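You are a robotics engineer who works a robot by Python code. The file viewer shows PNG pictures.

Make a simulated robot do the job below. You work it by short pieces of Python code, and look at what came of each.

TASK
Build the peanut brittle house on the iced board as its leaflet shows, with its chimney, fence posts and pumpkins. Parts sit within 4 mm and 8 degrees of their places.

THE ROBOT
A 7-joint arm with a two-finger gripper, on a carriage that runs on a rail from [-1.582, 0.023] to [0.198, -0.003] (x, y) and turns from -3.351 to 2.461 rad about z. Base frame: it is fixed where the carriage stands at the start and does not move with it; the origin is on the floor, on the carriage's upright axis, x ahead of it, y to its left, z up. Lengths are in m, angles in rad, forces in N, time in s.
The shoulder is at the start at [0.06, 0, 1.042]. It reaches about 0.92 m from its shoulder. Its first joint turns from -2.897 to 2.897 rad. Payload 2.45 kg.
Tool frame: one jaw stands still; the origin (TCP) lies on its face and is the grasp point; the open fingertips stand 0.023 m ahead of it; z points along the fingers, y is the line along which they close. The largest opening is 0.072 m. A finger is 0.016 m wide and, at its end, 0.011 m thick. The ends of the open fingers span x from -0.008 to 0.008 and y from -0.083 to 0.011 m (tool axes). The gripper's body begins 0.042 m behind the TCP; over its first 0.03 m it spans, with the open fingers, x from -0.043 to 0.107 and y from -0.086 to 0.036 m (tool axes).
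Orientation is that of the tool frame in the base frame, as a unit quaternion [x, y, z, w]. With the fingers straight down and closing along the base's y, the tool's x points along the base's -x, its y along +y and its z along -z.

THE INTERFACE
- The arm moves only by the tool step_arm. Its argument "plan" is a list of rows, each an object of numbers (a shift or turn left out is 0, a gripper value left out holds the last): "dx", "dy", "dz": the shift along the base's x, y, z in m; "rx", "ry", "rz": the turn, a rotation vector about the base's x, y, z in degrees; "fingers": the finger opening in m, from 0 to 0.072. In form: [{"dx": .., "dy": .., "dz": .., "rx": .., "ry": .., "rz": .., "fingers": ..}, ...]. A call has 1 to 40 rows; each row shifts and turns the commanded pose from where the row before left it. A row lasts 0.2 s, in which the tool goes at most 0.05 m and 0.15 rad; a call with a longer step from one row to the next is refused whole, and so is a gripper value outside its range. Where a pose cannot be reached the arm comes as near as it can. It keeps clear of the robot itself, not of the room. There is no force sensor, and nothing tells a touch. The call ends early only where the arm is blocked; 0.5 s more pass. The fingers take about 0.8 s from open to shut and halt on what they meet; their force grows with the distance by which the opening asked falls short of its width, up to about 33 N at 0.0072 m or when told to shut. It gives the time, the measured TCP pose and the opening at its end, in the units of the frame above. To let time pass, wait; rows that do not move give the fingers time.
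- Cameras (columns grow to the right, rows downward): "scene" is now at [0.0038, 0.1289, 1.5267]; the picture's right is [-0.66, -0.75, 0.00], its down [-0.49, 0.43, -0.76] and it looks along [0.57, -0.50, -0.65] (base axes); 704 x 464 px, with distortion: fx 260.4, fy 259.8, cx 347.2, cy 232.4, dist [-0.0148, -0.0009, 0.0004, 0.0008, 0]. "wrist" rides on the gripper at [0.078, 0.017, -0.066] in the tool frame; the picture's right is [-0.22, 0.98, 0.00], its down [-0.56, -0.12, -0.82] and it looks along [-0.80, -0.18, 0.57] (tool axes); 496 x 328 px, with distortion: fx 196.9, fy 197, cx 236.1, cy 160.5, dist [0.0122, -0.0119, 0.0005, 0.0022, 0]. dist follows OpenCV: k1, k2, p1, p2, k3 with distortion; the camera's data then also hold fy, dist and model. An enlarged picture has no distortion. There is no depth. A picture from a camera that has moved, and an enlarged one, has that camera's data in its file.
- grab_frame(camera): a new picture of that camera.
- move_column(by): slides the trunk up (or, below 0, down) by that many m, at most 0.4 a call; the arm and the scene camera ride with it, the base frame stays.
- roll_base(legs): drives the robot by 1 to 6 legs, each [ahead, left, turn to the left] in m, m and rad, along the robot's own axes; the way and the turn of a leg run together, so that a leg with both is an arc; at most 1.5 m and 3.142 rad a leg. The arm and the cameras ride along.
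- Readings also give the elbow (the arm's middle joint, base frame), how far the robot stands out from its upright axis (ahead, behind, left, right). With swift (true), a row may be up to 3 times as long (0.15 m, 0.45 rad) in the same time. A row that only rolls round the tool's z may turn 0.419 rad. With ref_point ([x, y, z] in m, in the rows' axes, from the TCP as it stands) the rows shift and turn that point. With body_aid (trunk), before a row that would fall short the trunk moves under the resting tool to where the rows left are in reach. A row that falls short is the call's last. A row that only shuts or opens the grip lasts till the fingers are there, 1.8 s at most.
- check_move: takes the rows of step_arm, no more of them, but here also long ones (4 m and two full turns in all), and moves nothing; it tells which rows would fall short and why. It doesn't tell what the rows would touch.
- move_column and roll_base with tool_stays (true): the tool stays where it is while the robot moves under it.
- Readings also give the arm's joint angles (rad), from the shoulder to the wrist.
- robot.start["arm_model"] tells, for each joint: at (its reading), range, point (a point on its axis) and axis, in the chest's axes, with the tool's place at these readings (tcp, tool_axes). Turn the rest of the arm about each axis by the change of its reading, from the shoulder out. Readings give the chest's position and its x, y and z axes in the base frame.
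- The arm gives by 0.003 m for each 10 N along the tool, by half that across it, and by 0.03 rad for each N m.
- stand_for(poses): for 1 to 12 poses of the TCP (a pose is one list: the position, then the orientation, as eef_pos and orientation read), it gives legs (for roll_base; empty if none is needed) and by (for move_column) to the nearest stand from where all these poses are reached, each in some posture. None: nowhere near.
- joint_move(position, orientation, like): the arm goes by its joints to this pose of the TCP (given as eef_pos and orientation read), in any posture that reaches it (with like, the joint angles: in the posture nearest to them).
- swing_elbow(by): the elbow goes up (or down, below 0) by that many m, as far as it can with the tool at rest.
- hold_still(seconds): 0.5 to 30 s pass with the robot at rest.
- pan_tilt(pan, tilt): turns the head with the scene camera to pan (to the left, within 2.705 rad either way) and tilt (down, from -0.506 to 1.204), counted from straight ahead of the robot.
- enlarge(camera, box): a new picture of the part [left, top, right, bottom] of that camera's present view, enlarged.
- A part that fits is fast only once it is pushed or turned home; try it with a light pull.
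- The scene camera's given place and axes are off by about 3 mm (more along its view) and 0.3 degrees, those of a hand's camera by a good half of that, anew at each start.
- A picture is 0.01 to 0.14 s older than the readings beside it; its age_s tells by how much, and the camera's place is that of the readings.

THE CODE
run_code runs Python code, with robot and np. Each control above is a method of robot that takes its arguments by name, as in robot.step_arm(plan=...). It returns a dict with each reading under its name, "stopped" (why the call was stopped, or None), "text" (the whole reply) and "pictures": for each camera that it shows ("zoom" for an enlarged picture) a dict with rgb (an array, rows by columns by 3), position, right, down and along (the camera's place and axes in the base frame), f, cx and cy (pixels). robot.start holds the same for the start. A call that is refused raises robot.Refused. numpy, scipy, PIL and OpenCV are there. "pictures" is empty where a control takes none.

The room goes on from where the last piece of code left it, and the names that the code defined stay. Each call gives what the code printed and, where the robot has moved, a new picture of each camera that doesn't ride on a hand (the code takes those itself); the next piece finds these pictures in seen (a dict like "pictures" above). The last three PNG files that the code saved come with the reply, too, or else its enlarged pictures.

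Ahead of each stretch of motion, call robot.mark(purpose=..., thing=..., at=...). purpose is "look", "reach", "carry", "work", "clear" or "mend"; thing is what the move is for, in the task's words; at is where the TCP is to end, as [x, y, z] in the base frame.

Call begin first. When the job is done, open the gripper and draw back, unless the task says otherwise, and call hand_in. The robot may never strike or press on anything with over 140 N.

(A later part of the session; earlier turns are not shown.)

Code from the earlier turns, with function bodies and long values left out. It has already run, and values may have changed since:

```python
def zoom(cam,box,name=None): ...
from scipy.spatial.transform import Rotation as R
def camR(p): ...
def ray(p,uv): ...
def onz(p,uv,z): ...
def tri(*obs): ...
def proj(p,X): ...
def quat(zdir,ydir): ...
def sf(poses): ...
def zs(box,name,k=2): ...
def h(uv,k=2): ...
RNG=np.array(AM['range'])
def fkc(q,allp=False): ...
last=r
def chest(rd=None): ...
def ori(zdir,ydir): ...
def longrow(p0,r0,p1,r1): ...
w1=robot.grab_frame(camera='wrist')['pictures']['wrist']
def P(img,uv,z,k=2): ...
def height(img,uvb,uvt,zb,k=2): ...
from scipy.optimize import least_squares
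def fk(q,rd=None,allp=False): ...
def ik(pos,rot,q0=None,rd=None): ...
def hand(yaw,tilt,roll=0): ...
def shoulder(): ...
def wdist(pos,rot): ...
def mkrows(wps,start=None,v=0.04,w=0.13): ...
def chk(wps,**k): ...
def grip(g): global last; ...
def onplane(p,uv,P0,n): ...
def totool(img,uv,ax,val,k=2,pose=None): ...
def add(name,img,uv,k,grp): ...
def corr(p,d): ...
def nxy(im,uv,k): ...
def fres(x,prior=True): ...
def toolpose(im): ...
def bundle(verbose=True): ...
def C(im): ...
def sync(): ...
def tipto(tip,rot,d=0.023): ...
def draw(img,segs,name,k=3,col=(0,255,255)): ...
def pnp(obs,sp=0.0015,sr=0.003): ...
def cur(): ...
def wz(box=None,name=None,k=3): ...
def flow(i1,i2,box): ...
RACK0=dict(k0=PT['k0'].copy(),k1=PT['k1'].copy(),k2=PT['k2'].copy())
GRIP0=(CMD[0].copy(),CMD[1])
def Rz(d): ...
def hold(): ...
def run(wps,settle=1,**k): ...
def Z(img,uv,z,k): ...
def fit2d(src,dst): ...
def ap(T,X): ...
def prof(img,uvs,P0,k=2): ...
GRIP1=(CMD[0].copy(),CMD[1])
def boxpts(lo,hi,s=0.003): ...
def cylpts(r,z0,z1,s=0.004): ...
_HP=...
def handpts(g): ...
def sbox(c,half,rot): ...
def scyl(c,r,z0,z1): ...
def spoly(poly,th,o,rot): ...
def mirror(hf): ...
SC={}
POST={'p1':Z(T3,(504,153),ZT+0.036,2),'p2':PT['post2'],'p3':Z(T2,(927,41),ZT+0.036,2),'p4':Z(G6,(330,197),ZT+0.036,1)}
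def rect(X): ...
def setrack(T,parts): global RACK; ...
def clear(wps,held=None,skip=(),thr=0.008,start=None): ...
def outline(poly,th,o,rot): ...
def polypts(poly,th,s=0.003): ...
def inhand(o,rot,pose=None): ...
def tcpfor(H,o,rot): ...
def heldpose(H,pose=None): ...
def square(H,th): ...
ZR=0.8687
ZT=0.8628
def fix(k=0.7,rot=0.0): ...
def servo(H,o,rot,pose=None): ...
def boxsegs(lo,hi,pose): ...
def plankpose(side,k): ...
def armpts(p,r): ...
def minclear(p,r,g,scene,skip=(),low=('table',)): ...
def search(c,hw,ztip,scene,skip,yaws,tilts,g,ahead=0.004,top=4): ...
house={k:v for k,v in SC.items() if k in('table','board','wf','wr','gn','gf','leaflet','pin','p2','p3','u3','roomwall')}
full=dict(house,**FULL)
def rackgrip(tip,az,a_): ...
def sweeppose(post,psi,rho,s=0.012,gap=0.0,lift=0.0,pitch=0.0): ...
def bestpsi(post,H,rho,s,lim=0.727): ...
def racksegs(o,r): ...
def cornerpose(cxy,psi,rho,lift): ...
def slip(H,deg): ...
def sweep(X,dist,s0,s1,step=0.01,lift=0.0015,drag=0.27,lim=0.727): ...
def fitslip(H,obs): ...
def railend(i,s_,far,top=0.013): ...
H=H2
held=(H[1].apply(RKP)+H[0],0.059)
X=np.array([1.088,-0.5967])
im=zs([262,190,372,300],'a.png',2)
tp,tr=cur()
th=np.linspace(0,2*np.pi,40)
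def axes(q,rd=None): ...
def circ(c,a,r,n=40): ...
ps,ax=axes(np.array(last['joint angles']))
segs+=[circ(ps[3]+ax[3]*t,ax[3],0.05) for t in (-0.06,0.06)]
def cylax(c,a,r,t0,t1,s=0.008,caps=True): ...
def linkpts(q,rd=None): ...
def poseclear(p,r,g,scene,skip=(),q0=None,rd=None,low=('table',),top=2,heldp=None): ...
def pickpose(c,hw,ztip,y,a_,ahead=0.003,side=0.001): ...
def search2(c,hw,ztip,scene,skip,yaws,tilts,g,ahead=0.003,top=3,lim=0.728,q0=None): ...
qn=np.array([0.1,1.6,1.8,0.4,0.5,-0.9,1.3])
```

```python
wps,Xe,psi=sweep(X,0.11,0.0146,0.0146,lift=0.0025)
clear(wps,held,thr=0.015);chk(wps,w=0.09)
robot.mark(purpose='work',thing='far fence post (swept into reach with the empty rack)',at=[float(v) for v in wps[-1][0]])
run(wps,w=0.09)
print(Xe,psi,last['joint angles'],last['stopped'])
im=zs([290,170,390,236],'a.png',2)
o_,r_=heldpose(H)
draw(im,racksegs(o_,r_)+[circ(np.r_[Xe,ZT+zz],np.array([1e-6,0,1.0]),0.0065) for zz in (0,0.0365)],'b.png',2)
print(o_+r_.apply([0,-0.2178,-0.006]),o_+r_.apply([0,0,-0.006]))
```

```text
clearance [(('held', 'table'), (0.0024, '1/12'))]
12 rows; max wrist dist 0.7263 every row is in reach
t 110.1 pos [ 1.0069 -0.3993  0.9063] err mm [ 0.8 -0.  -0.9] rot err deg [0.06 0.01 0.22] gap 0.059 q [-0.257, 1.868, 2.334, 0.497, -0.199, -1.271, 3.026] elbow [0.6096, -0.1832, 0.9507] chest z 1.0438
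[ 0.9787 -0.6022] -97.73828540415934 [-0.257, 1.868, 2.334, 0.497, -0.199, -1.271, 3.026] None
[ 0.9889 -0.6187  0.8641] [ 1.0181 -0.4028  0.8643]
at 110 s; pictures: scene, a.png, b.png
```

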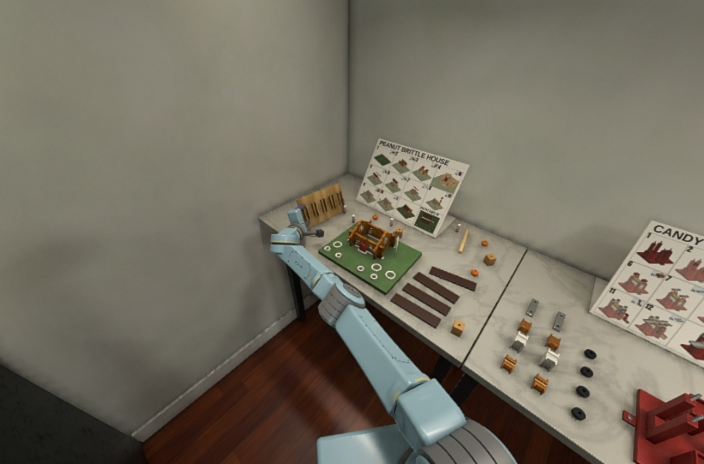

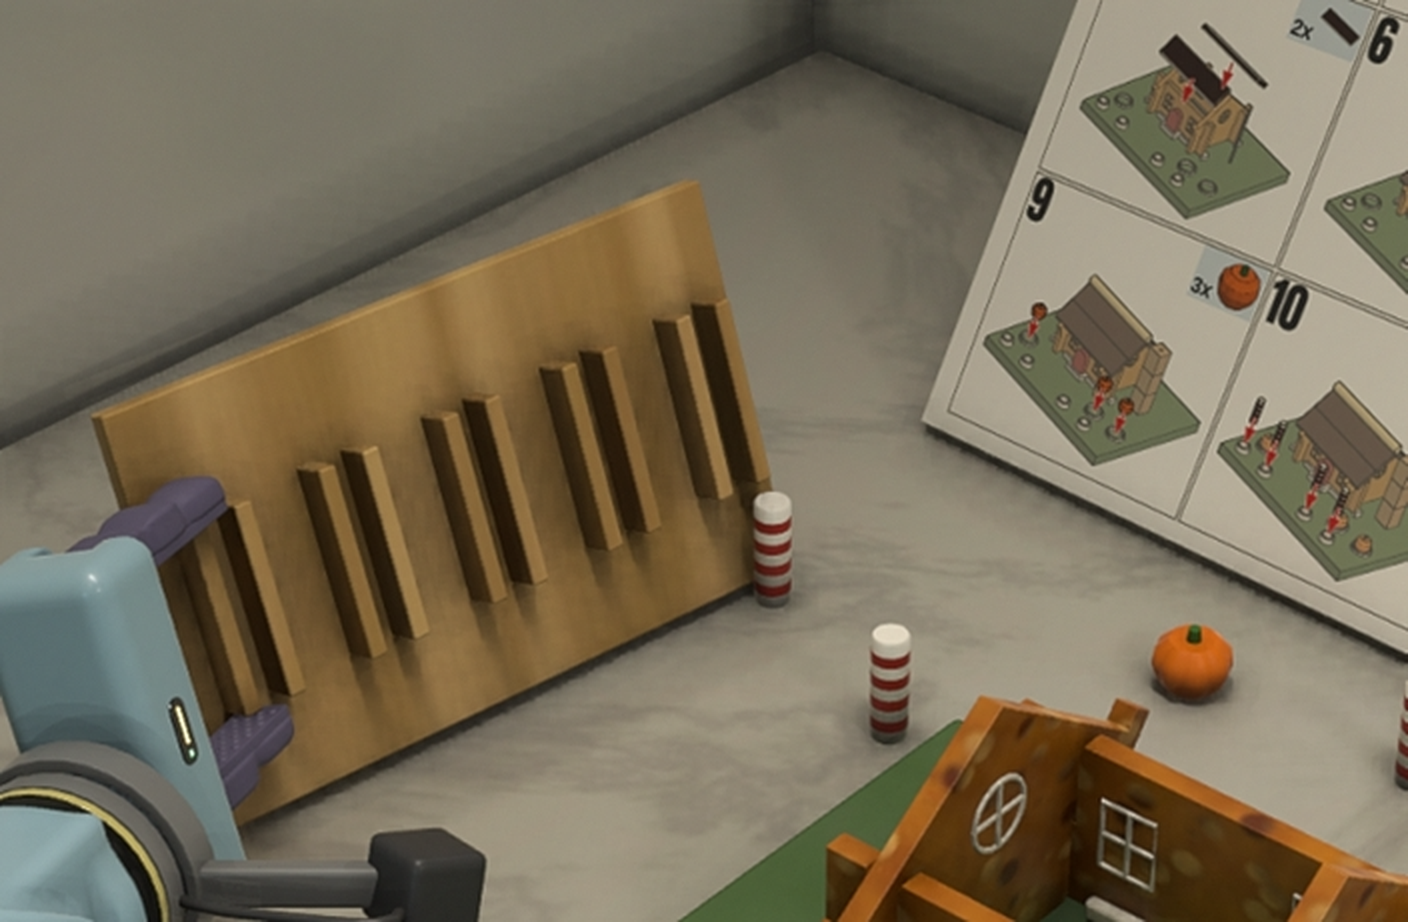

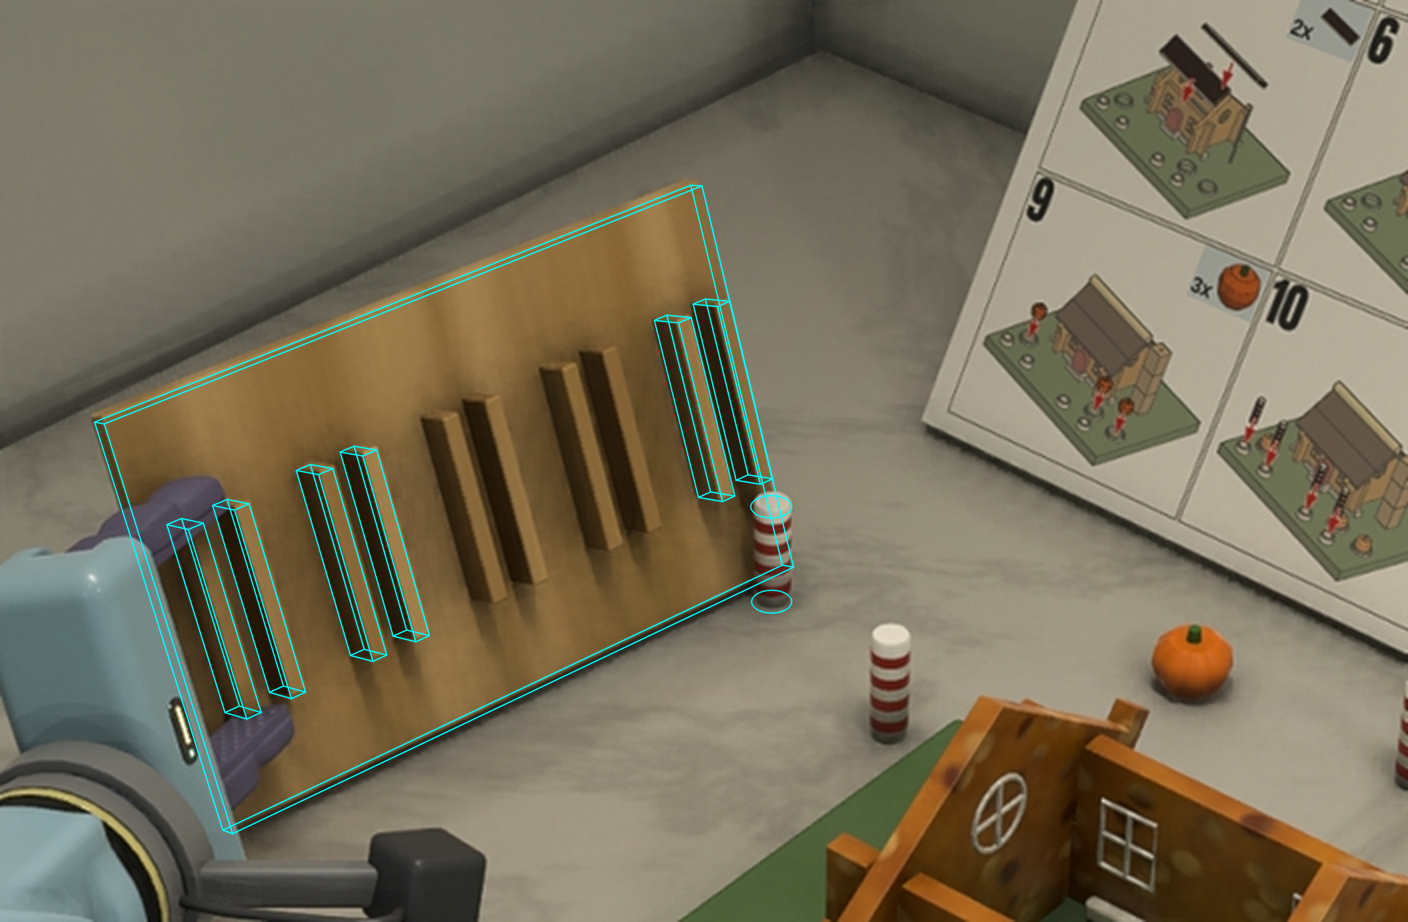

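```python
def sweep2(X,dist,s,rho0,rho1,n,lift=0.002,lim=0.727):
    X=np.array(X[:2],float);wps=[];pose=cur();step=dist/n
    for i in range(n+1):
        rho=rho0+(rho1-rho0)*i/n;psi=bestpsi(X,H,rho,s,lim)
        if i: wps.append(servo(H,*sweeppose(X,psi,rho,s=s,lift=lift),pose=pose)+(None,0.012))
        if i<n:
            uu=np.array([np.cos(np.radians(psi)),np.sin(np.radians(psi))]);X=X+step*np.array([uu[1],-uu[0]])
    return wps,X,psi
X=Xe.copy()
wps,Xe,psi=sweep2(X,0.057,0.0146,70,60,6)
print(Xe,psi);clear(wps,held,thr=0.02);chk(wps,w=0.09)
q=np.array(last['joint angles'])
for w_ in wps:
    cl,q,e=poseclear(w_[0],w_[1],0.059,SC,q0=q,top=3);print(np.round(q,2),round(e,4),cl)
```

```text
[ 0.9227 -0.5916] -104.90147972929778
clearance [(('held', 'table'), (0.0029, '6/6')), (('held', 'p2'), (0.0198, '6/6'))]
6 rows; max wrist dist 0.7261 every row is in reach
[-0.26  1.87  2.37  0.51 -0.2  -1.32  3.  ] 0.0 [(0.0217, 'body', 'table'), (0.0273, 'box', 'table'), (0.0278, 'ring', 'table')]
[-0.27  1.87  2.39  0.51 -0.19 -1.35  2.99] 0.0 [(0.0225, 'body', 'table'), (0.0275, 'box', 'table'), (0.0299, 'ring', 'table')]
[-0.26  1.89  2.41  0.55 -0.17 -1.41  2.95] 0.0 [(0.0234, 'body', 'table'), (0.0277, 'box', 'table'), (0.0381, 'cam', 'f1')]
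[-0.27  1.88  2.42  0.55 -0.16 -1.44  2.94] 0.0 [(0.0242, 'body', 'table'), (0.0278, 'box', 'table'), (0.0401, 'cam', 'f1')]
[-0.27  1.88  2.43  0.54 -0.14 -1.48  2.93] 0.0 [(0.025, 'body', 'table'), (0.028, 'box', 'table'), (0.0413, 'cam', 'f1')]
[-0.28  1.87  2.45  0.53 -0.13 -1.51  2.92] 0.0 [(0.0258, 'body', 'table'), (0.0281, 'box', 'table'), (0.0427, 'cam', 'f1')]
at 110 s; pictures: scene
```

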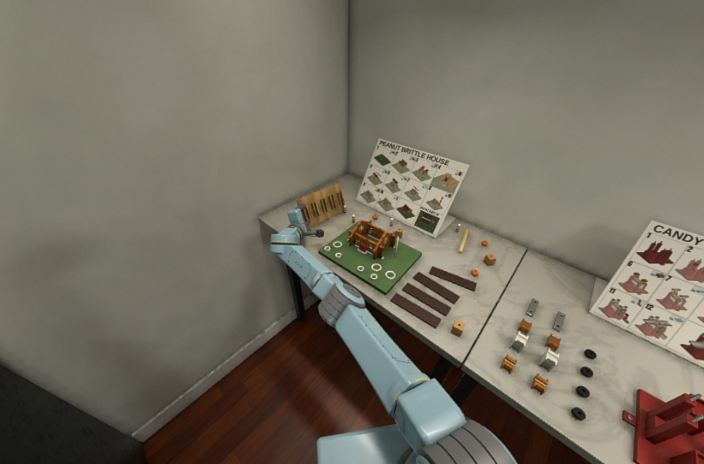

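```python
robot.mark(purpose='work',thing='far fence post (swept into reach with the empty rack)',at=[float(v) for v in wps[-1][0]])
run(wps,w=0.09)
im=zs([310,180,390,233],'a.png',2)
o_,r_=heldpose(H)
UP=np.array([1e-6,0,1.0])
draw(im,racksegs(o_,r_)+[circ(np.r_[c_,ZT+zz],UP,0.0065) for zz in (0,0.0365) for c_ in (Xe,[0.9048,-0.5756])],'b.png',2)
print(o_+r_.apply([0,-0.2178,-0.006]),o_+r_.apply([0,0,-0.006]))
print(RACK0,GRIP0,GRIP1)
```

```text
t 111.9 pos [ 0.9796 -0.3956  0.909 ] err mm [-2.1 -0.5 -0.1] rot err deg [0.13 0.07 0.39] gap 0.059 q [-0.234, 1.848, 2.258, 0.572, 0.059, -1.567, 2.972] elbow [0.6092, -0.1889, 0.9538] chest z 1.0414
[ 0.9278 -0.6092  0.8655] [ 0.9831 -0.3986  0.8656]
{'k0': array([ 1.0112, -0.3595,  0.8693]), 'k1': array([ 1.1396, -0.3613,  0.8693]), 'k2': array([ 1.0081, -0.5772,  0.8693])} (array([ 1.038 , -0.389 ,  0.8884]), Rotation.from_matrix(array([[ 0.511 , -0.0808,  0.8558],
                            [-0.0399, -0.9967, -0.0703],
                            [ 0.8587,  0.0018, -0.5126]]))) (array([ 0.9535, -0.3418,  0.8884]), Rotation.from_matrix(array([[ 0.5005, -0.2188,  0.8377],
                            [-0.1106, -0.9758, -0.1887],
                            [ 0.8587,  0.0018, -0.5126]])))
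at 112 s; pictures: scene, a.png, b.png
```

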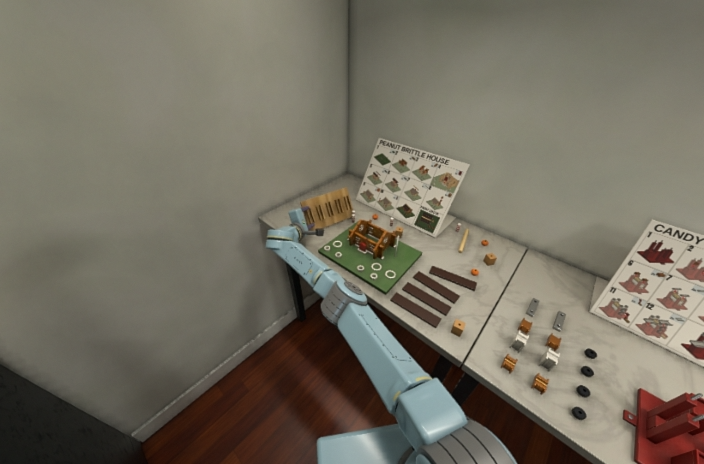

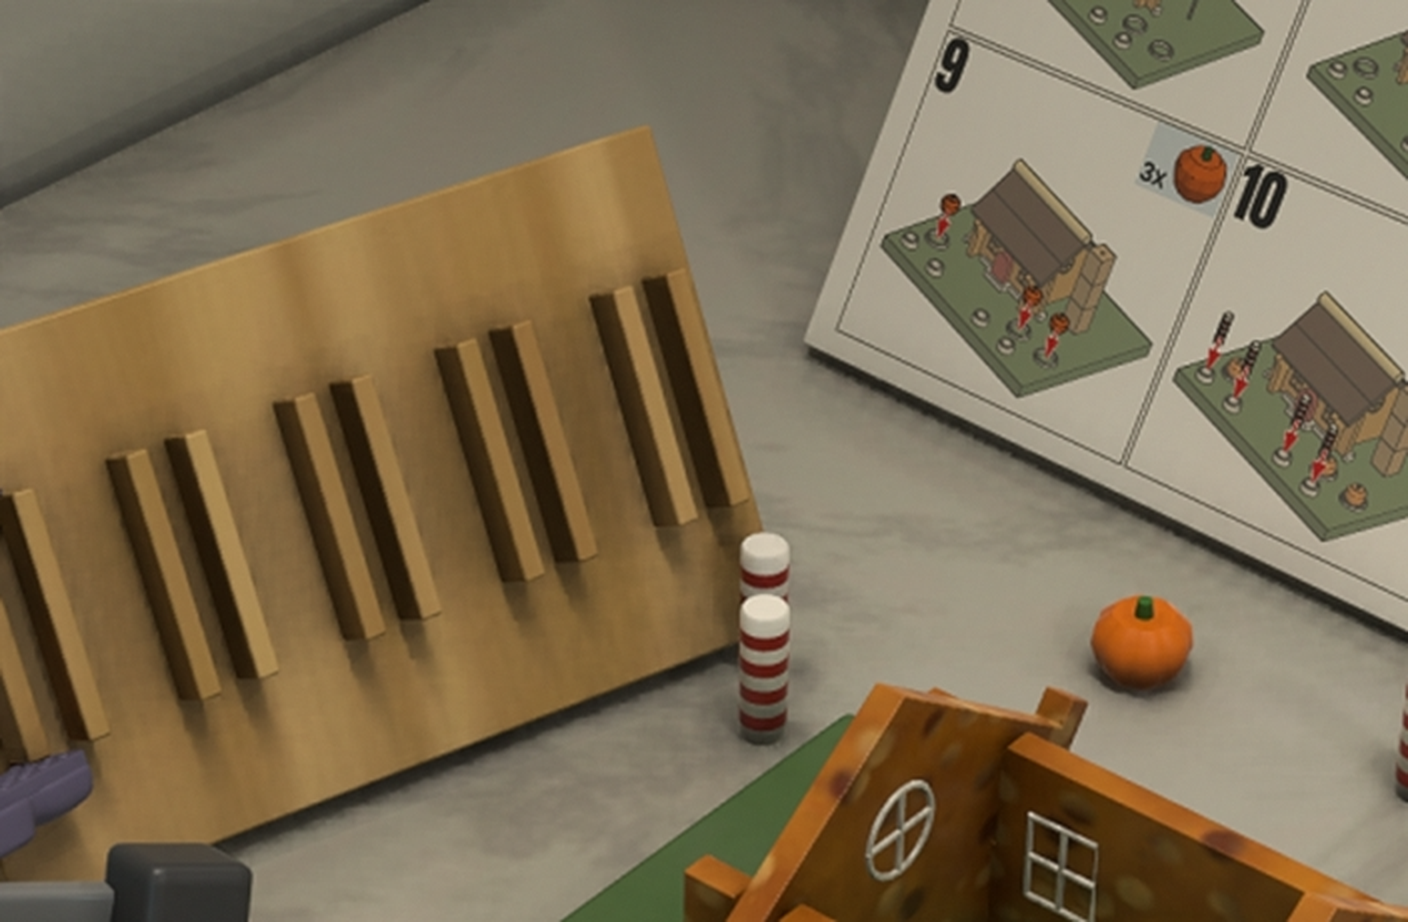

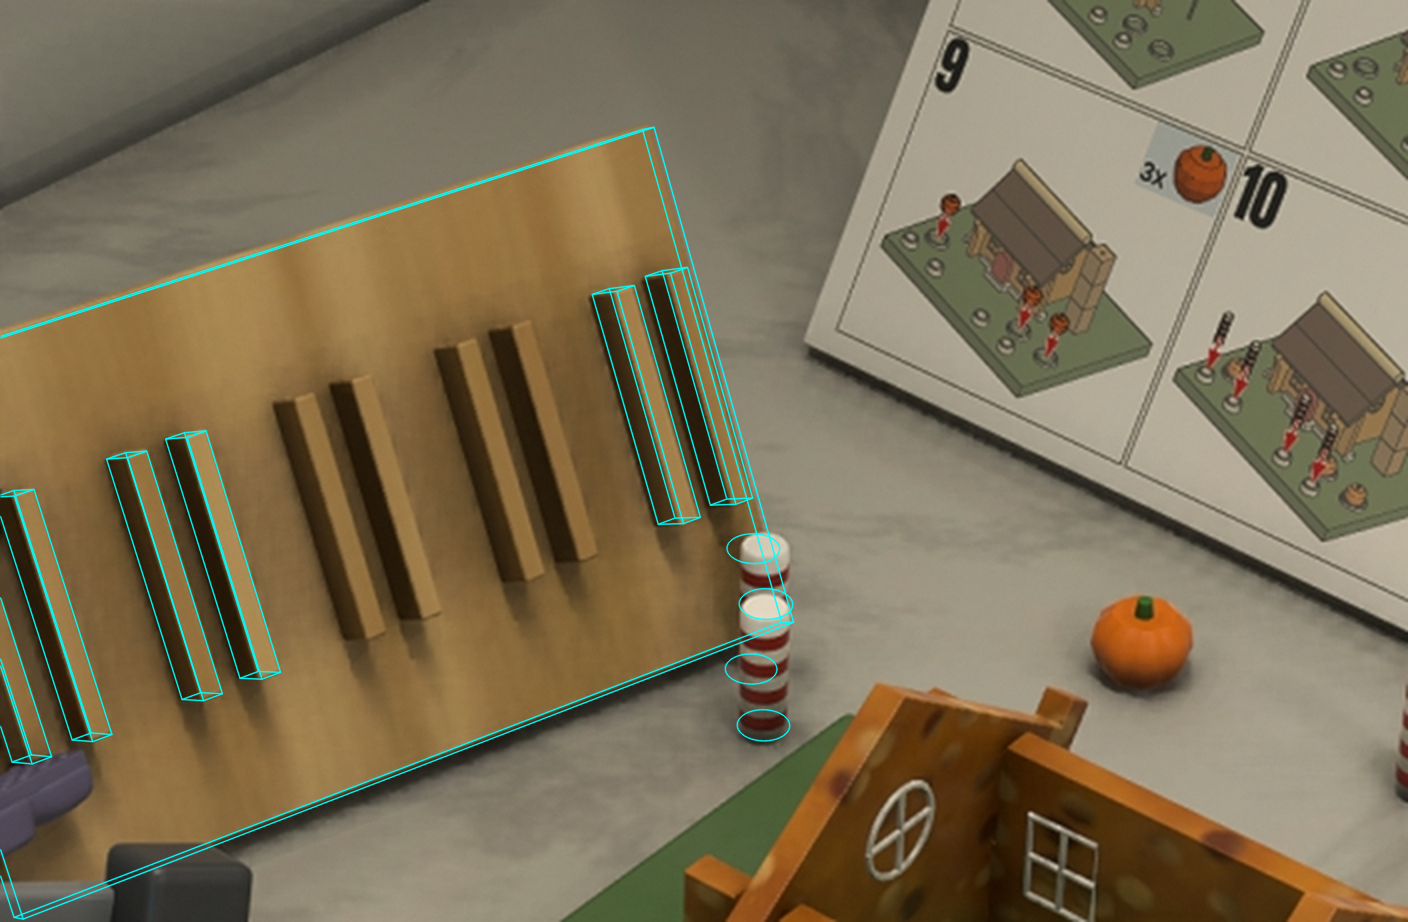

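```python
p4=Z(im,(765,548),ZT+0.0358,2);p2_=Z(im,(765,607),ZT+0.0358,2);print(p4,p2_)
POST['p4']=np.array([p4[0],p4[1],ZT]) if len(POST['p2'])==3 else p4[:2]
print(POST)
SC['p4']=scyl(p4,0.0065,ZT,ZT+0.0365)
pose=cur();wps=[];n=11
c0=np.array([0.9278,-0.6092]);c1=np.array([1.010,-0.596])
for i in range(1,n+1):
    t=i/n;cxy=c0+(c1-c0)*min(1,t*1.15);rho=60*(1-t);lift=0.0025 if i<n else 0.0005
    psi=min(ps_ for ps_ in np.arange(-115,-50,0.25) if wdist(*tcpfor(H,*cornerpose(cxy,ps_,rho,lift)))<=0.726)
    wps.append(servo(H,*cornerpose(cxy,psi,rho,lift),pose=pose));print(i,np.round(cxy,3),round(rho),psi,np.round(wps[-1][0],3))
clear(wps,held,thr=0.015);chk(wps,w=0.14)
q=np.array(last['joint angles'])
for w_ in wps:
    cl,q,e=poseclear(w_[0],w_[1],0.059,SC,q0=q,top=2);print(np.round(q,2),round(e,4),cl)
```

```text
[ 0.9211 -0.5944  0.8986] [ 0.9046 -0.5752  0.8986]
{'p1': array([ 0.5467, -0.8123,  0.8995]), 'p2': array([ 0.9048, -0.5756,  0.8993]), 'p3': array([ 0.7697, -0.6623,  0.8995]), 'p4': array([ 0.9211, -0.5944,  0.8628])}
1 [ 0.936 -0.608] 55 -102.75 [ 0.987 -0.393  0.909]
2 [ 0.945 -0.606] 49 -100.0 [ 0.989 -0.39   0.909]
3 [ 0.954 -0.605] 44 -97.0 [ 0.991 -0.387  0.908]
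4 [ 0.962 -0.604] 38 -94.0 [ 0.992 -0.385  0.907]
5 [ 0.971 -0.602] 33 -91.0 [ 0.993 -0.382  0.906]
6 [ 0.979 -0.601] 27 -87.75 [ 0.993 -0.38   0.904]
7 [ 0.988 -0.6  ] 22 -84.5 [ 0.992 -0.378  0.902]
8 [ 0.997 -0.598] 16 -81.25 [ 0.992 -0.376  0.9  ]
9 [ 1.005 -0.597] 11 -78.0 [ 0.991 -0.375  0.897]
10 [ 1.01  -0.596] 5 -75.25 [ 0.988 -0.375  0.894]
11 [ 1.01  -0.596] 0 -73.25 [ 0.983 -0.375  0.889]
clearance [(('held', 'table'), (0.0005, '32/32')), (('held', 'p4'), (0.0031, '1/32')), (('fix', 'table'), (0.0065, '32/32')), (('mov', 'table'), (0.0066, '32/32')), (('box', 'table'), (0.014, '32/32'))]
11 rows; max wrist dist 0.7285 every row is in reach
[-0.28  1.8   2.26  0.46  0.09 -1.51  2.87] 0.0 [(0.0279, 'body', 'table'), (0.028, 'box', 'table')]
[-0.27  1.8   2.26  0.46  0.14 -1.51  2.75] 0.0 [(0.028, 'box', 'table'), (0.0301, 'body', 'table')]
[-0.27  1.79  2.27  0.48  0.19 -1.51  2.62] 0.0 [(0.0278, 'box', 'table'), (0.032, 'body', 'table')]
[-0.27  1.79  2.28  0.48  0.23 -1.52  2.5 ] 0.0 [(0.0273, 'box', 'table'), (0.0337, 'body', 'table')]
[-0.27  1.78  2.28  0.47  0.27 -1.52  2.39] 0.0 [(0.0266, 'box', 'table'), (0.0351, 'body', 'table')]
[-0.27  1.78  2.28  0.48  0.3  -1.53  2.27] 0.0 [(0.0257, 'box', 'table'), (0.0361, 'body', 'table')]
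[-0.27  1.77  2.28  0.48  0.34 -1.54  2.16] 0.0 [(0.0242, 'box', 'table'), (0.0365, 'body', 'table')]
[-0.27  1.77  2.27  0.48  0.37 -1.54  2.04] 0.0 [(0.0224, 'box', 'table'), (0.0365, 'body', 'table')]
[-0.27  1.77  2.26  0.47  0.39 -1.55  1.94] 0.0 [(0.0204, 'box', 'table'), (0.0363, 'body', 'table')]
[-0.26  1.77  2.26  0.48  0.41 -1.58  1.84] 0.0 [(0.0183, 'box', 'table'), (0.0357, 'body', 'table')]
[-0.26  1.78  2.25  0.5   0.42 -1.62  1.77] 0.0 [(0.014, 'box', 'table'), (0.0329, 'body', 'table')]
at 112 s; pictures: scene
```

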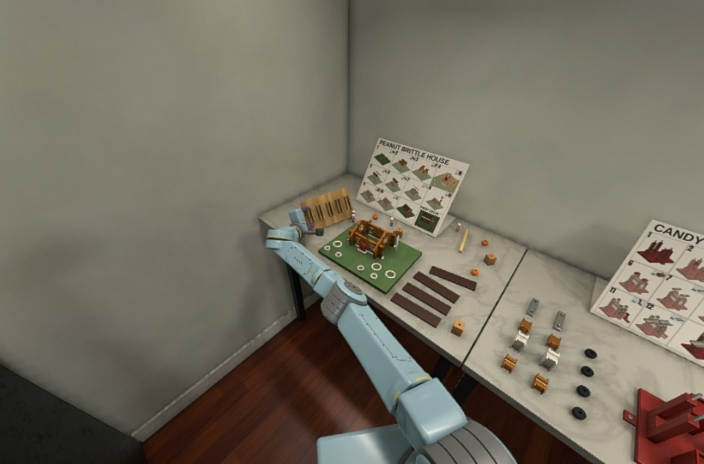

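```python
POST['p4']=np.array([p4[0],p4[1],0.8993])
wps=[(w_[0]-np.array([0.0015*min(1,i/3),0,0]),w_[1]) for i,w_ in enumerate(wps)]
robot.mark(purpose='carry',thing='empty rack back to its place',at=[float(v) for v in wps[-1][0]])
run(wps,w=0.14)
o_,r_=heldpose(H)
im=zs([270,180,370,246],None,2)
draw(im,racksegs(o_,r_)+boxsegs((0,-0.2178,-0.006),(0.1285,0,0),(RACK0['k0'],Rz(-0.78))),'a.png',2)
w1=wz(None,None);draw(w1,racksegs(o_,r_),'b.png',3)
print(o_,r_.as_euler('xyz',degrees=True))
```

```text
t 114.4 pos [ 0.9809 -0.3752  0.889 ] err mm [-0.4 -0.3  0.3] rot err deg [ 0.16 -0.06  0.24] gap 0.059 q [-0.234, 1.782, 2.164, 0.529, 0.501, -1.625, 1.798] elbow [0.6162, -0.1903, 0.9797] chest z 1.047
Traceback (most recent call last):
  File "code84", line 6, in <module>
    im=zs([270,180,370,246],None,2)
  File "code8", line 6, in zs
    im=Image.fromarray(p['rgb']); im.resize((int(im.width*k),int(im.height*k)),Image.LANCZOS).save(name); return p
                                  ~~~~~~~~~~~~~~~~~~~~~~~~~~~~~~~~~~~~~~~~~~~~~~~~~~~~~~~~~~~~~~~~^^^^^^
ValueError: unknown file extension:
at 114 s; pictures: scene, 477_zoom.png
```

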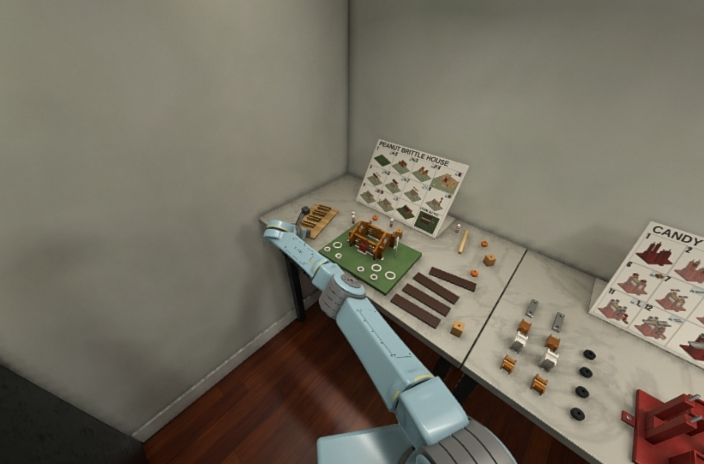

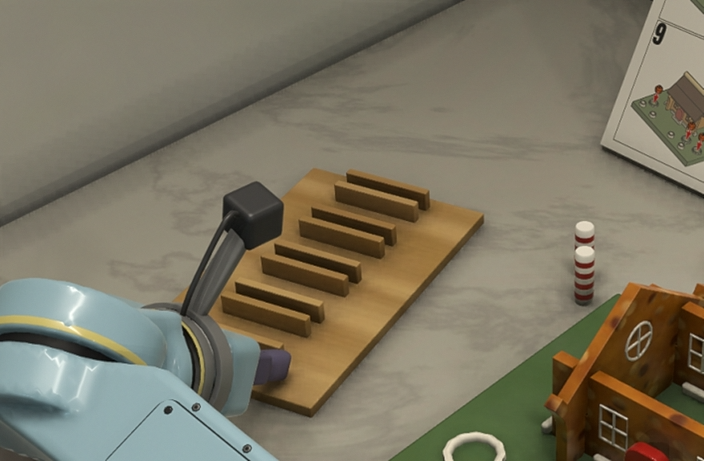

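```python
w1=wz(None,None);draw(w1,racksegs(o_,r_),'b.png',3)
print(o_,r_.as_euler('xyz',degrees=True))
tp,tr=cur();cp_=o_+r_.apply([0.0354,-0.0142,0.009]);print('contact in tool',tr.inv().apply(cp_-tp), np.degrees(np.arcsin(-tr.as_matrix()[2,2])))
piv=o_+r_.apply([0.0643,-0.2178,0]);goal=RACK0['k0']+Rz(-0.78).apply([0.0354,-0.0142,0.009]);print(cp_,goal,piv,RACK0['k0']+Rz(-0.78).apply([0.0643,-0.2178,0]))
tl=np.array([-0.001,0,0.0175])
wps=[];n=7
for i in range(1,n+1):
    t=i/n;c_=cp_+(goal-cp_)*t+np.array([0,0.003*np.sin(np.pi*t),0]);c_[2]=ZR+0.0105
    a_=34-3*t
    yw=min(y for y in np.arange(-80,-20,0.25) if wdist(c_-hand(y,a_).apply(tl),hand(y,a_))<=0.726)
    r=hand(yw,a_);wps.append((c_-r.apply(tl),r,0.072,0.012));print(yw,np.round(wps[-1][0],4),'low corner',round((wps[-1][0]+r.apply([-0.008,0,0.023]))[2]-ZR,4))
chk(wps);clear(wps)
```

```text
[ 0.9476 -0.3874  0.8696] [-0.2516 -0.2126 16.8948]
contact in tool [0.0005 0.     0.0192] 33.87506982828108
[ 0.9856 -0.3907  0.8787] [ 1.0464 -0.3742  0.8783] [ 1.0724 -0.5772  0.8707] [ 1.0725 -0.5782  0.8693]
-69.5 [ 0.9894 -0.3739  0.8897] low corner 0.0016
-66.5 [ 0.9973 -0.3707  0.8896] low corner 0.0016
-63.25 [ 1.0053 -0.3681  0.8895] low corner 0.0016
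-59.75 [ 1.0131 -0.366   0.8894] low corner 0.0016
-56.0 [ 1.021  -0.3647  0.8893] low corner 0.0017
-52.0 [ 1.0288 -0.3639  0.8892] low corner 0.0017
-47.5 [ 1.0366 -0.3635  0.8891] low corner 0.0017
7 rows; max wrist dist 0.7259 every row is in reach
clearance [(('fix', 'table'), (0.007, '1/14')), (('mov', 'table'), (0.0071, '1/14'))]
at 114 s; pictures: scene, b.png
```

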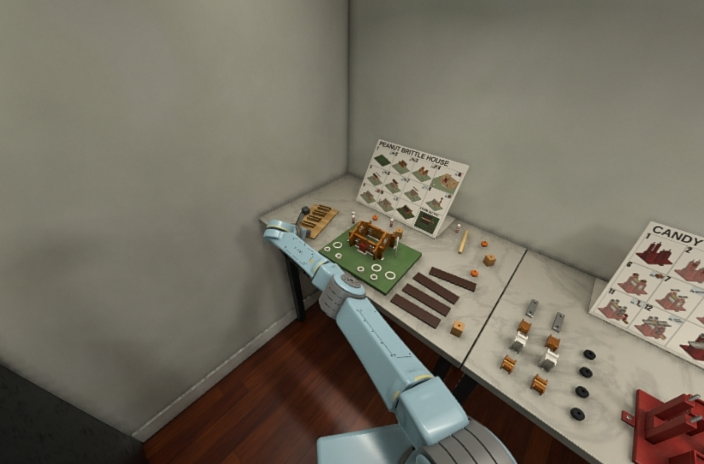

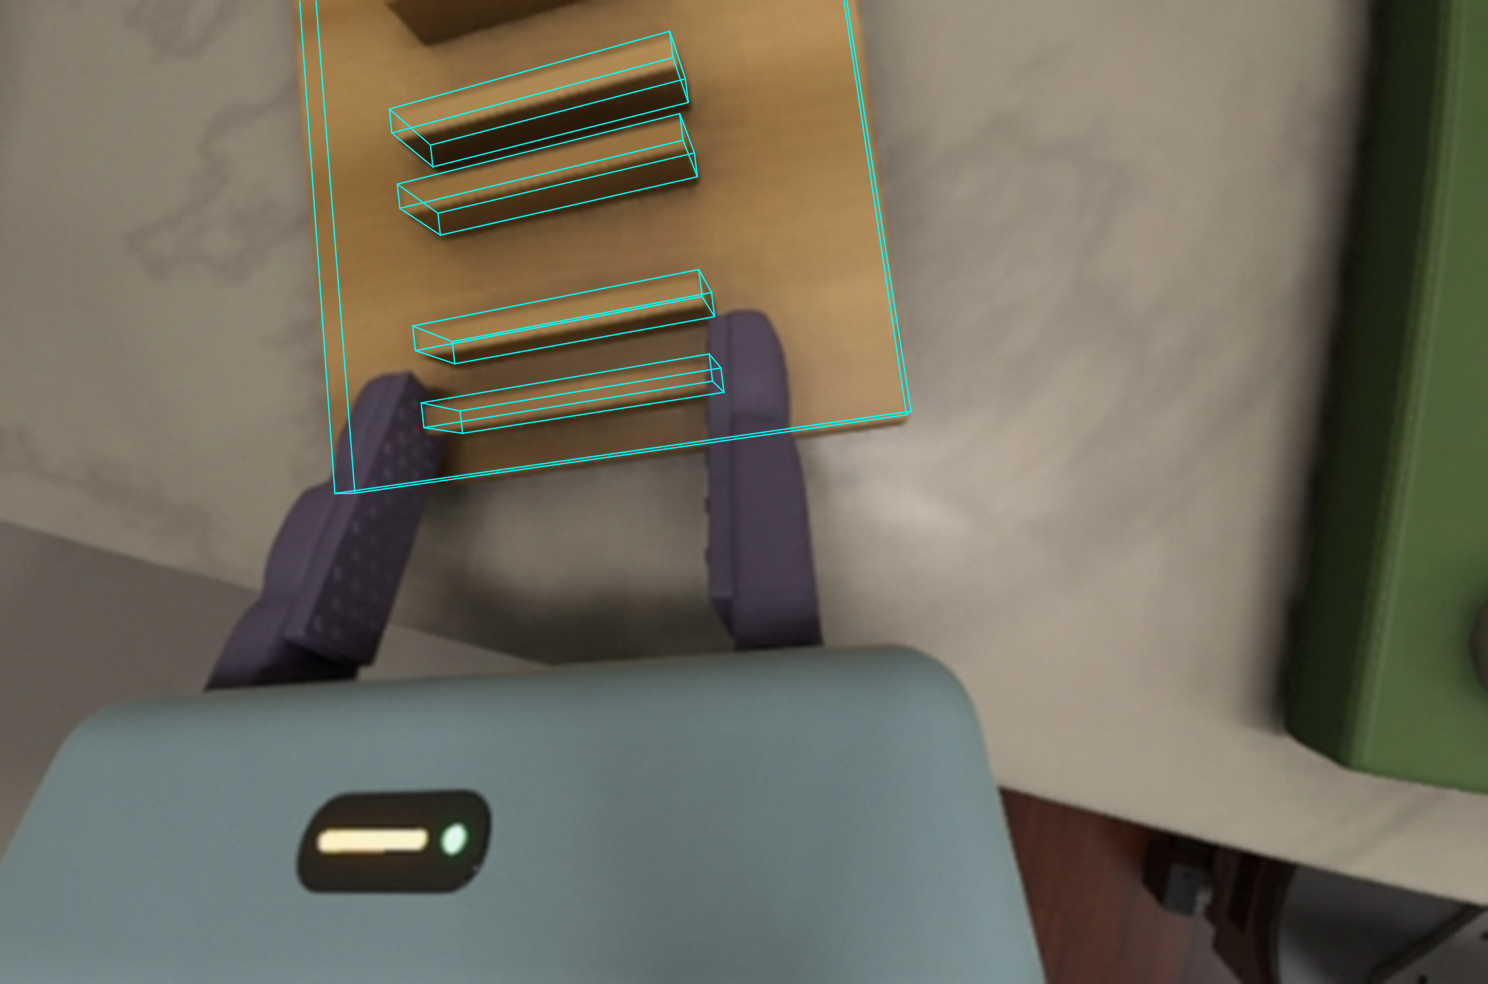

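```python
wps=[(w_[0]+np.array([0,0,0.0013]),w_[1],0.072,0.012) for w_ in wps]
robot.mark(purpose='work',thing='empty rack nudged back to its place',at=[float(v) for v in wps[-1][0]])
grip(0.072)
run(wps)
w1=wz(None,None);draw(w1,racksegs(RACK0['k0'],Rz(-0.78)),'b.png',3)
im=zoom('scene',[270,180,370,246]);draw(im,racksegs(RACK0['k0'],Rz(-0.78)),'a.png',2)
```

```text
gap 0.0718 err mm [-0.6 -0.5 -0.3] rot err deg [ 0.19 -0.11  0.23] None
t 117.2 pos [ 1.036  -0.363   0.8909] err mm [-0.6  0.6  0.5] rot err deg [ 0.1   0.18 -0.27] gap 0.0718 q [-0.195, 1.766, 2.049, 0.527, 0.531, -1.138, 1.36] elbow [0.6095, -0.202, 0.9836] chest z 1.0469
at 117 s; pictures: scene, b.png, a.png
```

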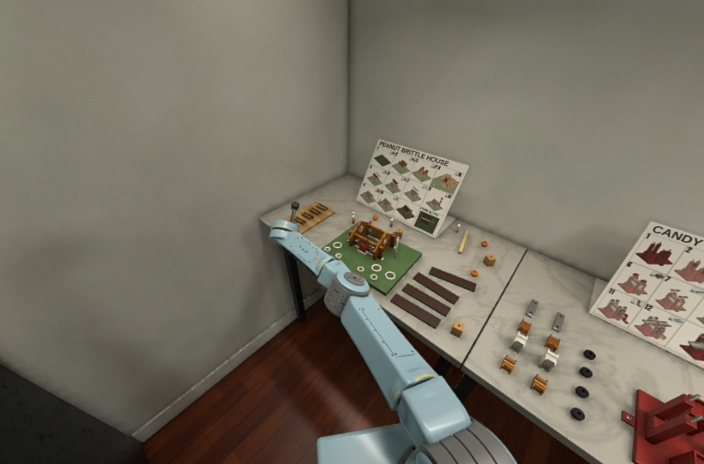

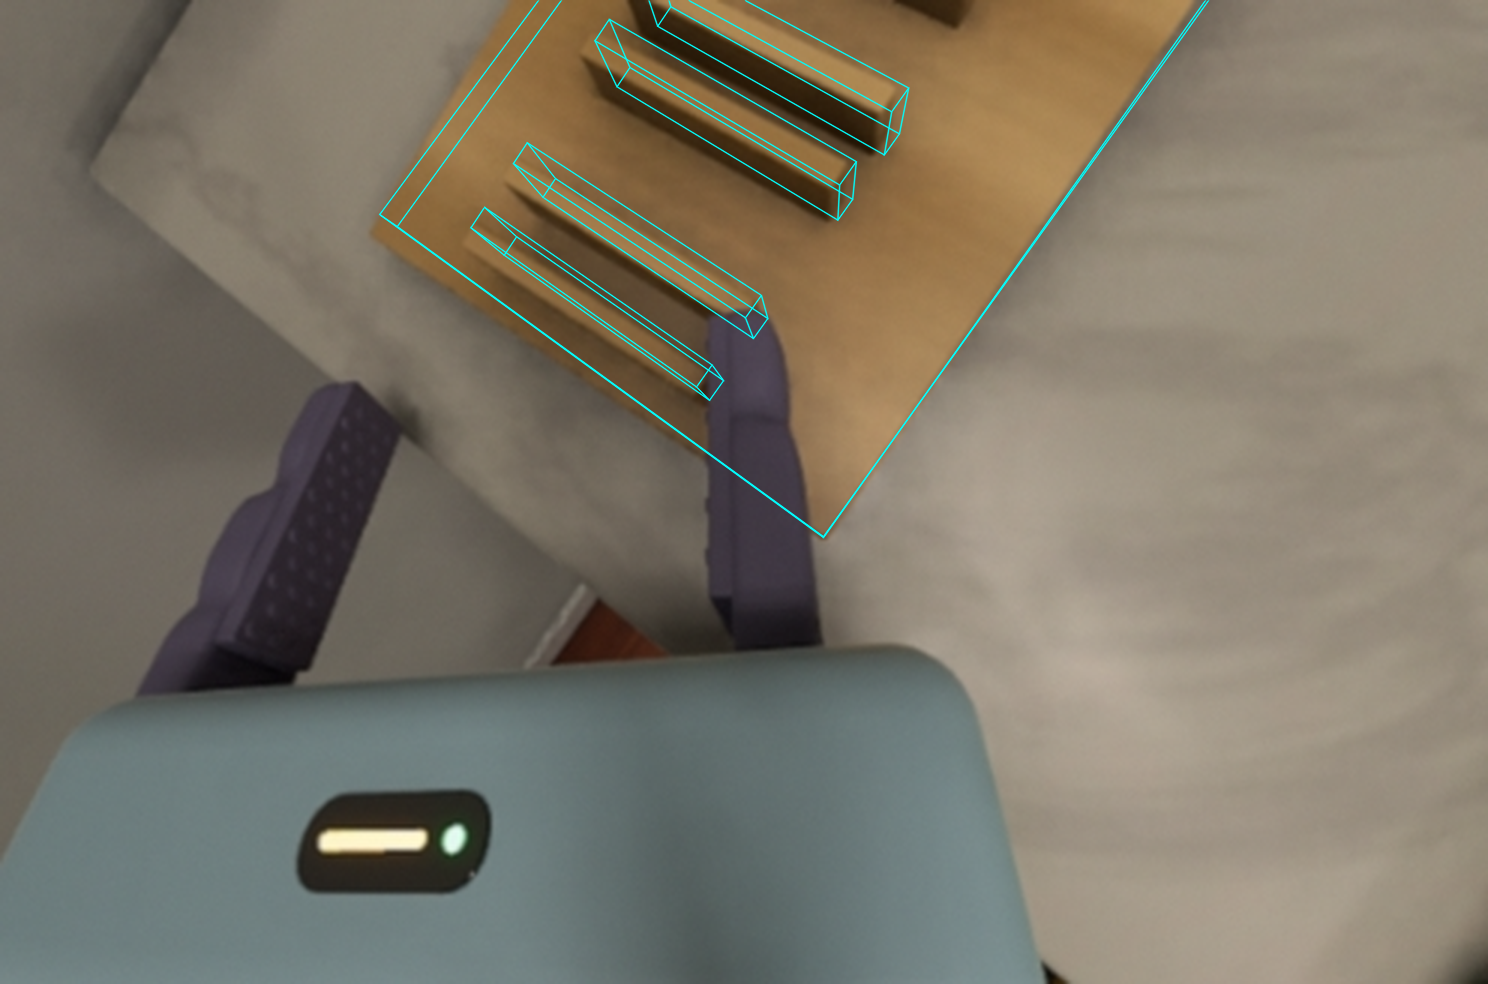

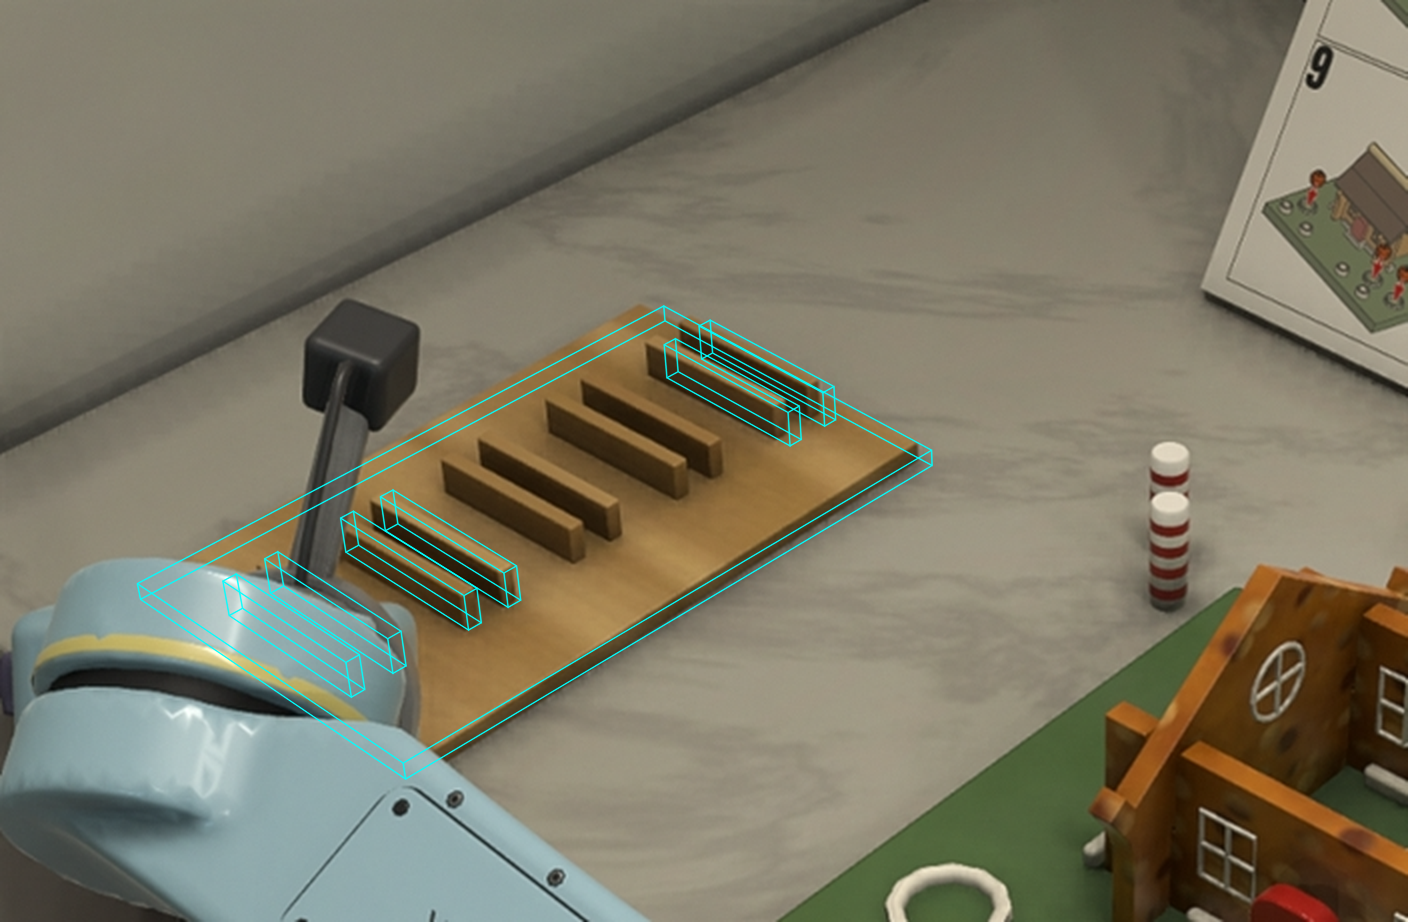

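```python
SC['rack']=sbox(RACK0['k0']+np.array([0.066,-0.108,0.0035]),(0.066,0.11,0.01),Rz(0.5))
def mkrd(cz):
    cp,ca=chest();return {'chest position':np.r_[cp[:2],cz],'chest axes':ca}
def ik3(pos,rot,q3,q0,rd=None):
    def f(q):
        P_,Rr=fk(q,rd);return np.r_[(P_-pos)*10,(R.from_matrix(Rr)*rot.inv()).as_rotvec(),0.05*(q[2]-q3)]
    s=least_squares(f,np.clip(q0,RNG[:,0]+1e-3,RNG[:,1]-1e-3),bounds=(RNG[:,0],RNG[:,1]));return s.x,np.linalg.norm(s.fun[:6])/10
def qclear(q,p,r,g,scene,skip=(),rd=None,low=('table',),top=3,heldp=None):
    d_={hn:r.apply(X[::2])+p for hn,X in handpts(g).items()};d_.update(linkpts(q,rd));out=[]
    if heldp is not None: d_['held']=r.apply(heldp)+p
    for hn,Xw in d_.items():
        cc=Xw.mean(0);rad=np.linalg.norm(Xw-cc,axis=1).max()
        for sn,f in scene.items():
            if sn in skip or f(cc[None])[0]>rad+0.03 or (hn in('fix','mov') and sn in low): continue
            out.append((round(float(f(Xw).min()),4),hn,sn))
    return sorted(out)[:top] or [(0.03,'','')]
U3=np.array([0.8488,-0.6555])
for cz in (1.045,1.11):
    rd=mkrd(cz);sh=np.r_[shoulder()[:2],cz]
    for y in (-36,-45,-54):
        a_=max(a for a in np.arange(30,60,0.5) if np.linalg.norm((lambda pr:pr[0]-0.1816*pr[1].as_matrix()[:,2])(pickpose(U3,0.014,ZT+0.003,y,a,0.003))-sh)<=0.727)
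        p,r=pickpose(U3,0.014,ZT+0.003,y,a_,0.003)
        for q3,q0 in ((2.1,[0.3,1.7,2.1,0.5,1.1,-1.1,0.6]),(1.0,[0.3,1.5,1.0,0.5,2.2,-1.1,0.6]),(0.0,[0.1,1.3,0,0.5,0.3,1.0,-1.0])):
            q,e=ik3(p,r,q3,np.array(q0,float),rd)
            print(cz,y,a_,np.round(q,2),round(e,4),'house',qclear(q,p,r,0.04,house,('u3',),rd,top=1),'full',qclear(q,p,r,0.04,full,('u3',),rd,top=2))
```

```text
1.045 -36 43.5 [ 0.34  1.73  2.1   0.51  1.27 -1.01  0.3 ] 0.0 house [(0.0012, 'fore', 'pin')] full [(-0.0094, 'fore', 'chim'), (-0.003, 'body', 'roof-10')]
1.045 -36 43.5 [ 0.34  1.49  1.    0.51  2.25 -0.66  0.22] 0.0 house [(0.0014, 'body', 'gf')] full [(-0.003, 'body', 'roof-10'), (0.0014, 'body', 'gf')]
1.045 -36 43.5 [ 0.37  1.46  0.95  0.63 -1.36  0.56 -3.  ] 0.0064 house [(0.0014, 'body', 'gf')] full [(-0.003, 'body', 'roof-10'), (0.0014, 'body', 'gf')]
1.045 -45 45.5 [ 0.31  1.73  2.1   0.51  1.13 -1.08  0.56] 0.0 house [(0.0017, 'fore', 'pin')] full [(-0.0084, 'fore', 'chim'), (-0.005, 'fore', 'ridge')]
1.045 -45 45.5 [ 0.31  1.49  1.    0.51  2.05 -0.73  0.55] 0.0 house [(0.0084, 'body', 'wr')] full [(0.0012, 'body', 'roof-10'), (0.0084, 'body', 'wr')]
1.045 -45 45.5 [ 0.24  1.4   0.54  0.54 -0.92  0.58 -3.  ] 0.0014 house [(0.0084, 'body', 'wr')] full [(0.0012, 'body', 'roof-10'), (0.0084, 'body', 'wr')]
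1.045 -54 46.0 [ 0.28  1.72  2.1   0.5   1.01 -1.15  0.8 ] 0.0 house [(-0.0009, 'fore', 'pin')] full [(-0.0113, 'fore', 'chim'), (-0.0058, 'fore', 'ridge')]
1.045 -54 46.0 [ 0.28  1.49  1.    0.5   1.9  -0.82  0.85] 0.0 house [(0.0113, 'ring', 'gf')] full [(0.0054, 'fore', 'ridge'), (0.0072, 'body', 'roof-10')]
1.045 -54 46.0 [ 0.09  1.38  0.    0.5  -0.38  0.59 -2.97] 0.0 house [(0.0113, 'ring', 'gf')] full [(0.0072, 'body', 'roof-10'), (0.0074, 'disc', 'ridge')]
1.11 -36 40.5 [ 0.35  1.83  2.1   0.51  1.18 -0.83  0.25] 0.0 house [(-0.0019, 'body', 'gf')] full [(-0.0099, 'fore', 'chim'), (-0.0032, 'body', 'roof-10')]
1.11 -36 40.5 [ 0.34  1.6   1.    0.51  2.13 -0.49  0.2 ] 0.0 house [(-0.0019, 'body', 'gf')] full [(-0.0032, 'body', 'roof-10'), (-0.0019, 'body', 'gf')]
1.11 -36 40.5 [ 0.34  1.55  0.86  0.58 -1.25  0.39 -3.  ] 0.004 house [(-0.0019, 'body', 'gf')] full [(-0.0032, 'body', 'roof-10'), (-0.0019, 'body', 'gf')]
1.11 -45 43.0 [ 0.31  1.83  2.1   0.51  1.01 -0.92  0.54] 0.0 house [(-0.001, 'fore', 'pin')] full [(-0.0116, 'fore', 'chim'), (-0.0047, 'fore', 'ridge')]
1.11 -45 43.0 [ 0.31  1.59  1.    0.51  1.88 -0.59  0.61] 0.0 house [(0.0037, 'body', 'wr')] full [(-0.0027, 'body', 'roof-10'), (0.0037, 'body', 'wr')]
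1.11 -45 43.0 [ 0.2   1.49  0.35  0.52 -0.68  0.4  -3.  ] 0.0007 house [(0.0037, 'body', 'wr')] full [(-0.0027, 'body', 'roof-10'), (0.0037, 'body', 'wr')]
1.11 -54 43.5 [ 0.28  1.82  2.1   0.5   0.87 -1.    0.81] 0.0 house [(0.0003, 'fore', 'pin')] full [(-0.0101, 'fore', 'chim'), (-0.0061, 'fore', 'ridge')]
1.11 -54 43.5 [ 0.28  1.59  1.    0.5   1.71 -0.69  0.93] 0.0 house [(0.007, 'ring', 'gf')] full [(0.0025, 'body', 'roof-10'), (0.0027, 'fore', 'ridge')]
1.11 -54 43.5 [ 0.09  1.48  0.    0.5  -0.44  0.43 -2.82] 0.0 house [(0.007, 'ring', 'gf')] full [(0.0016, 'disc', 'ridge'), (0.0025, 'body', 'roof-10')]
at 117 s; pictures: none, as the robot has not moved
```

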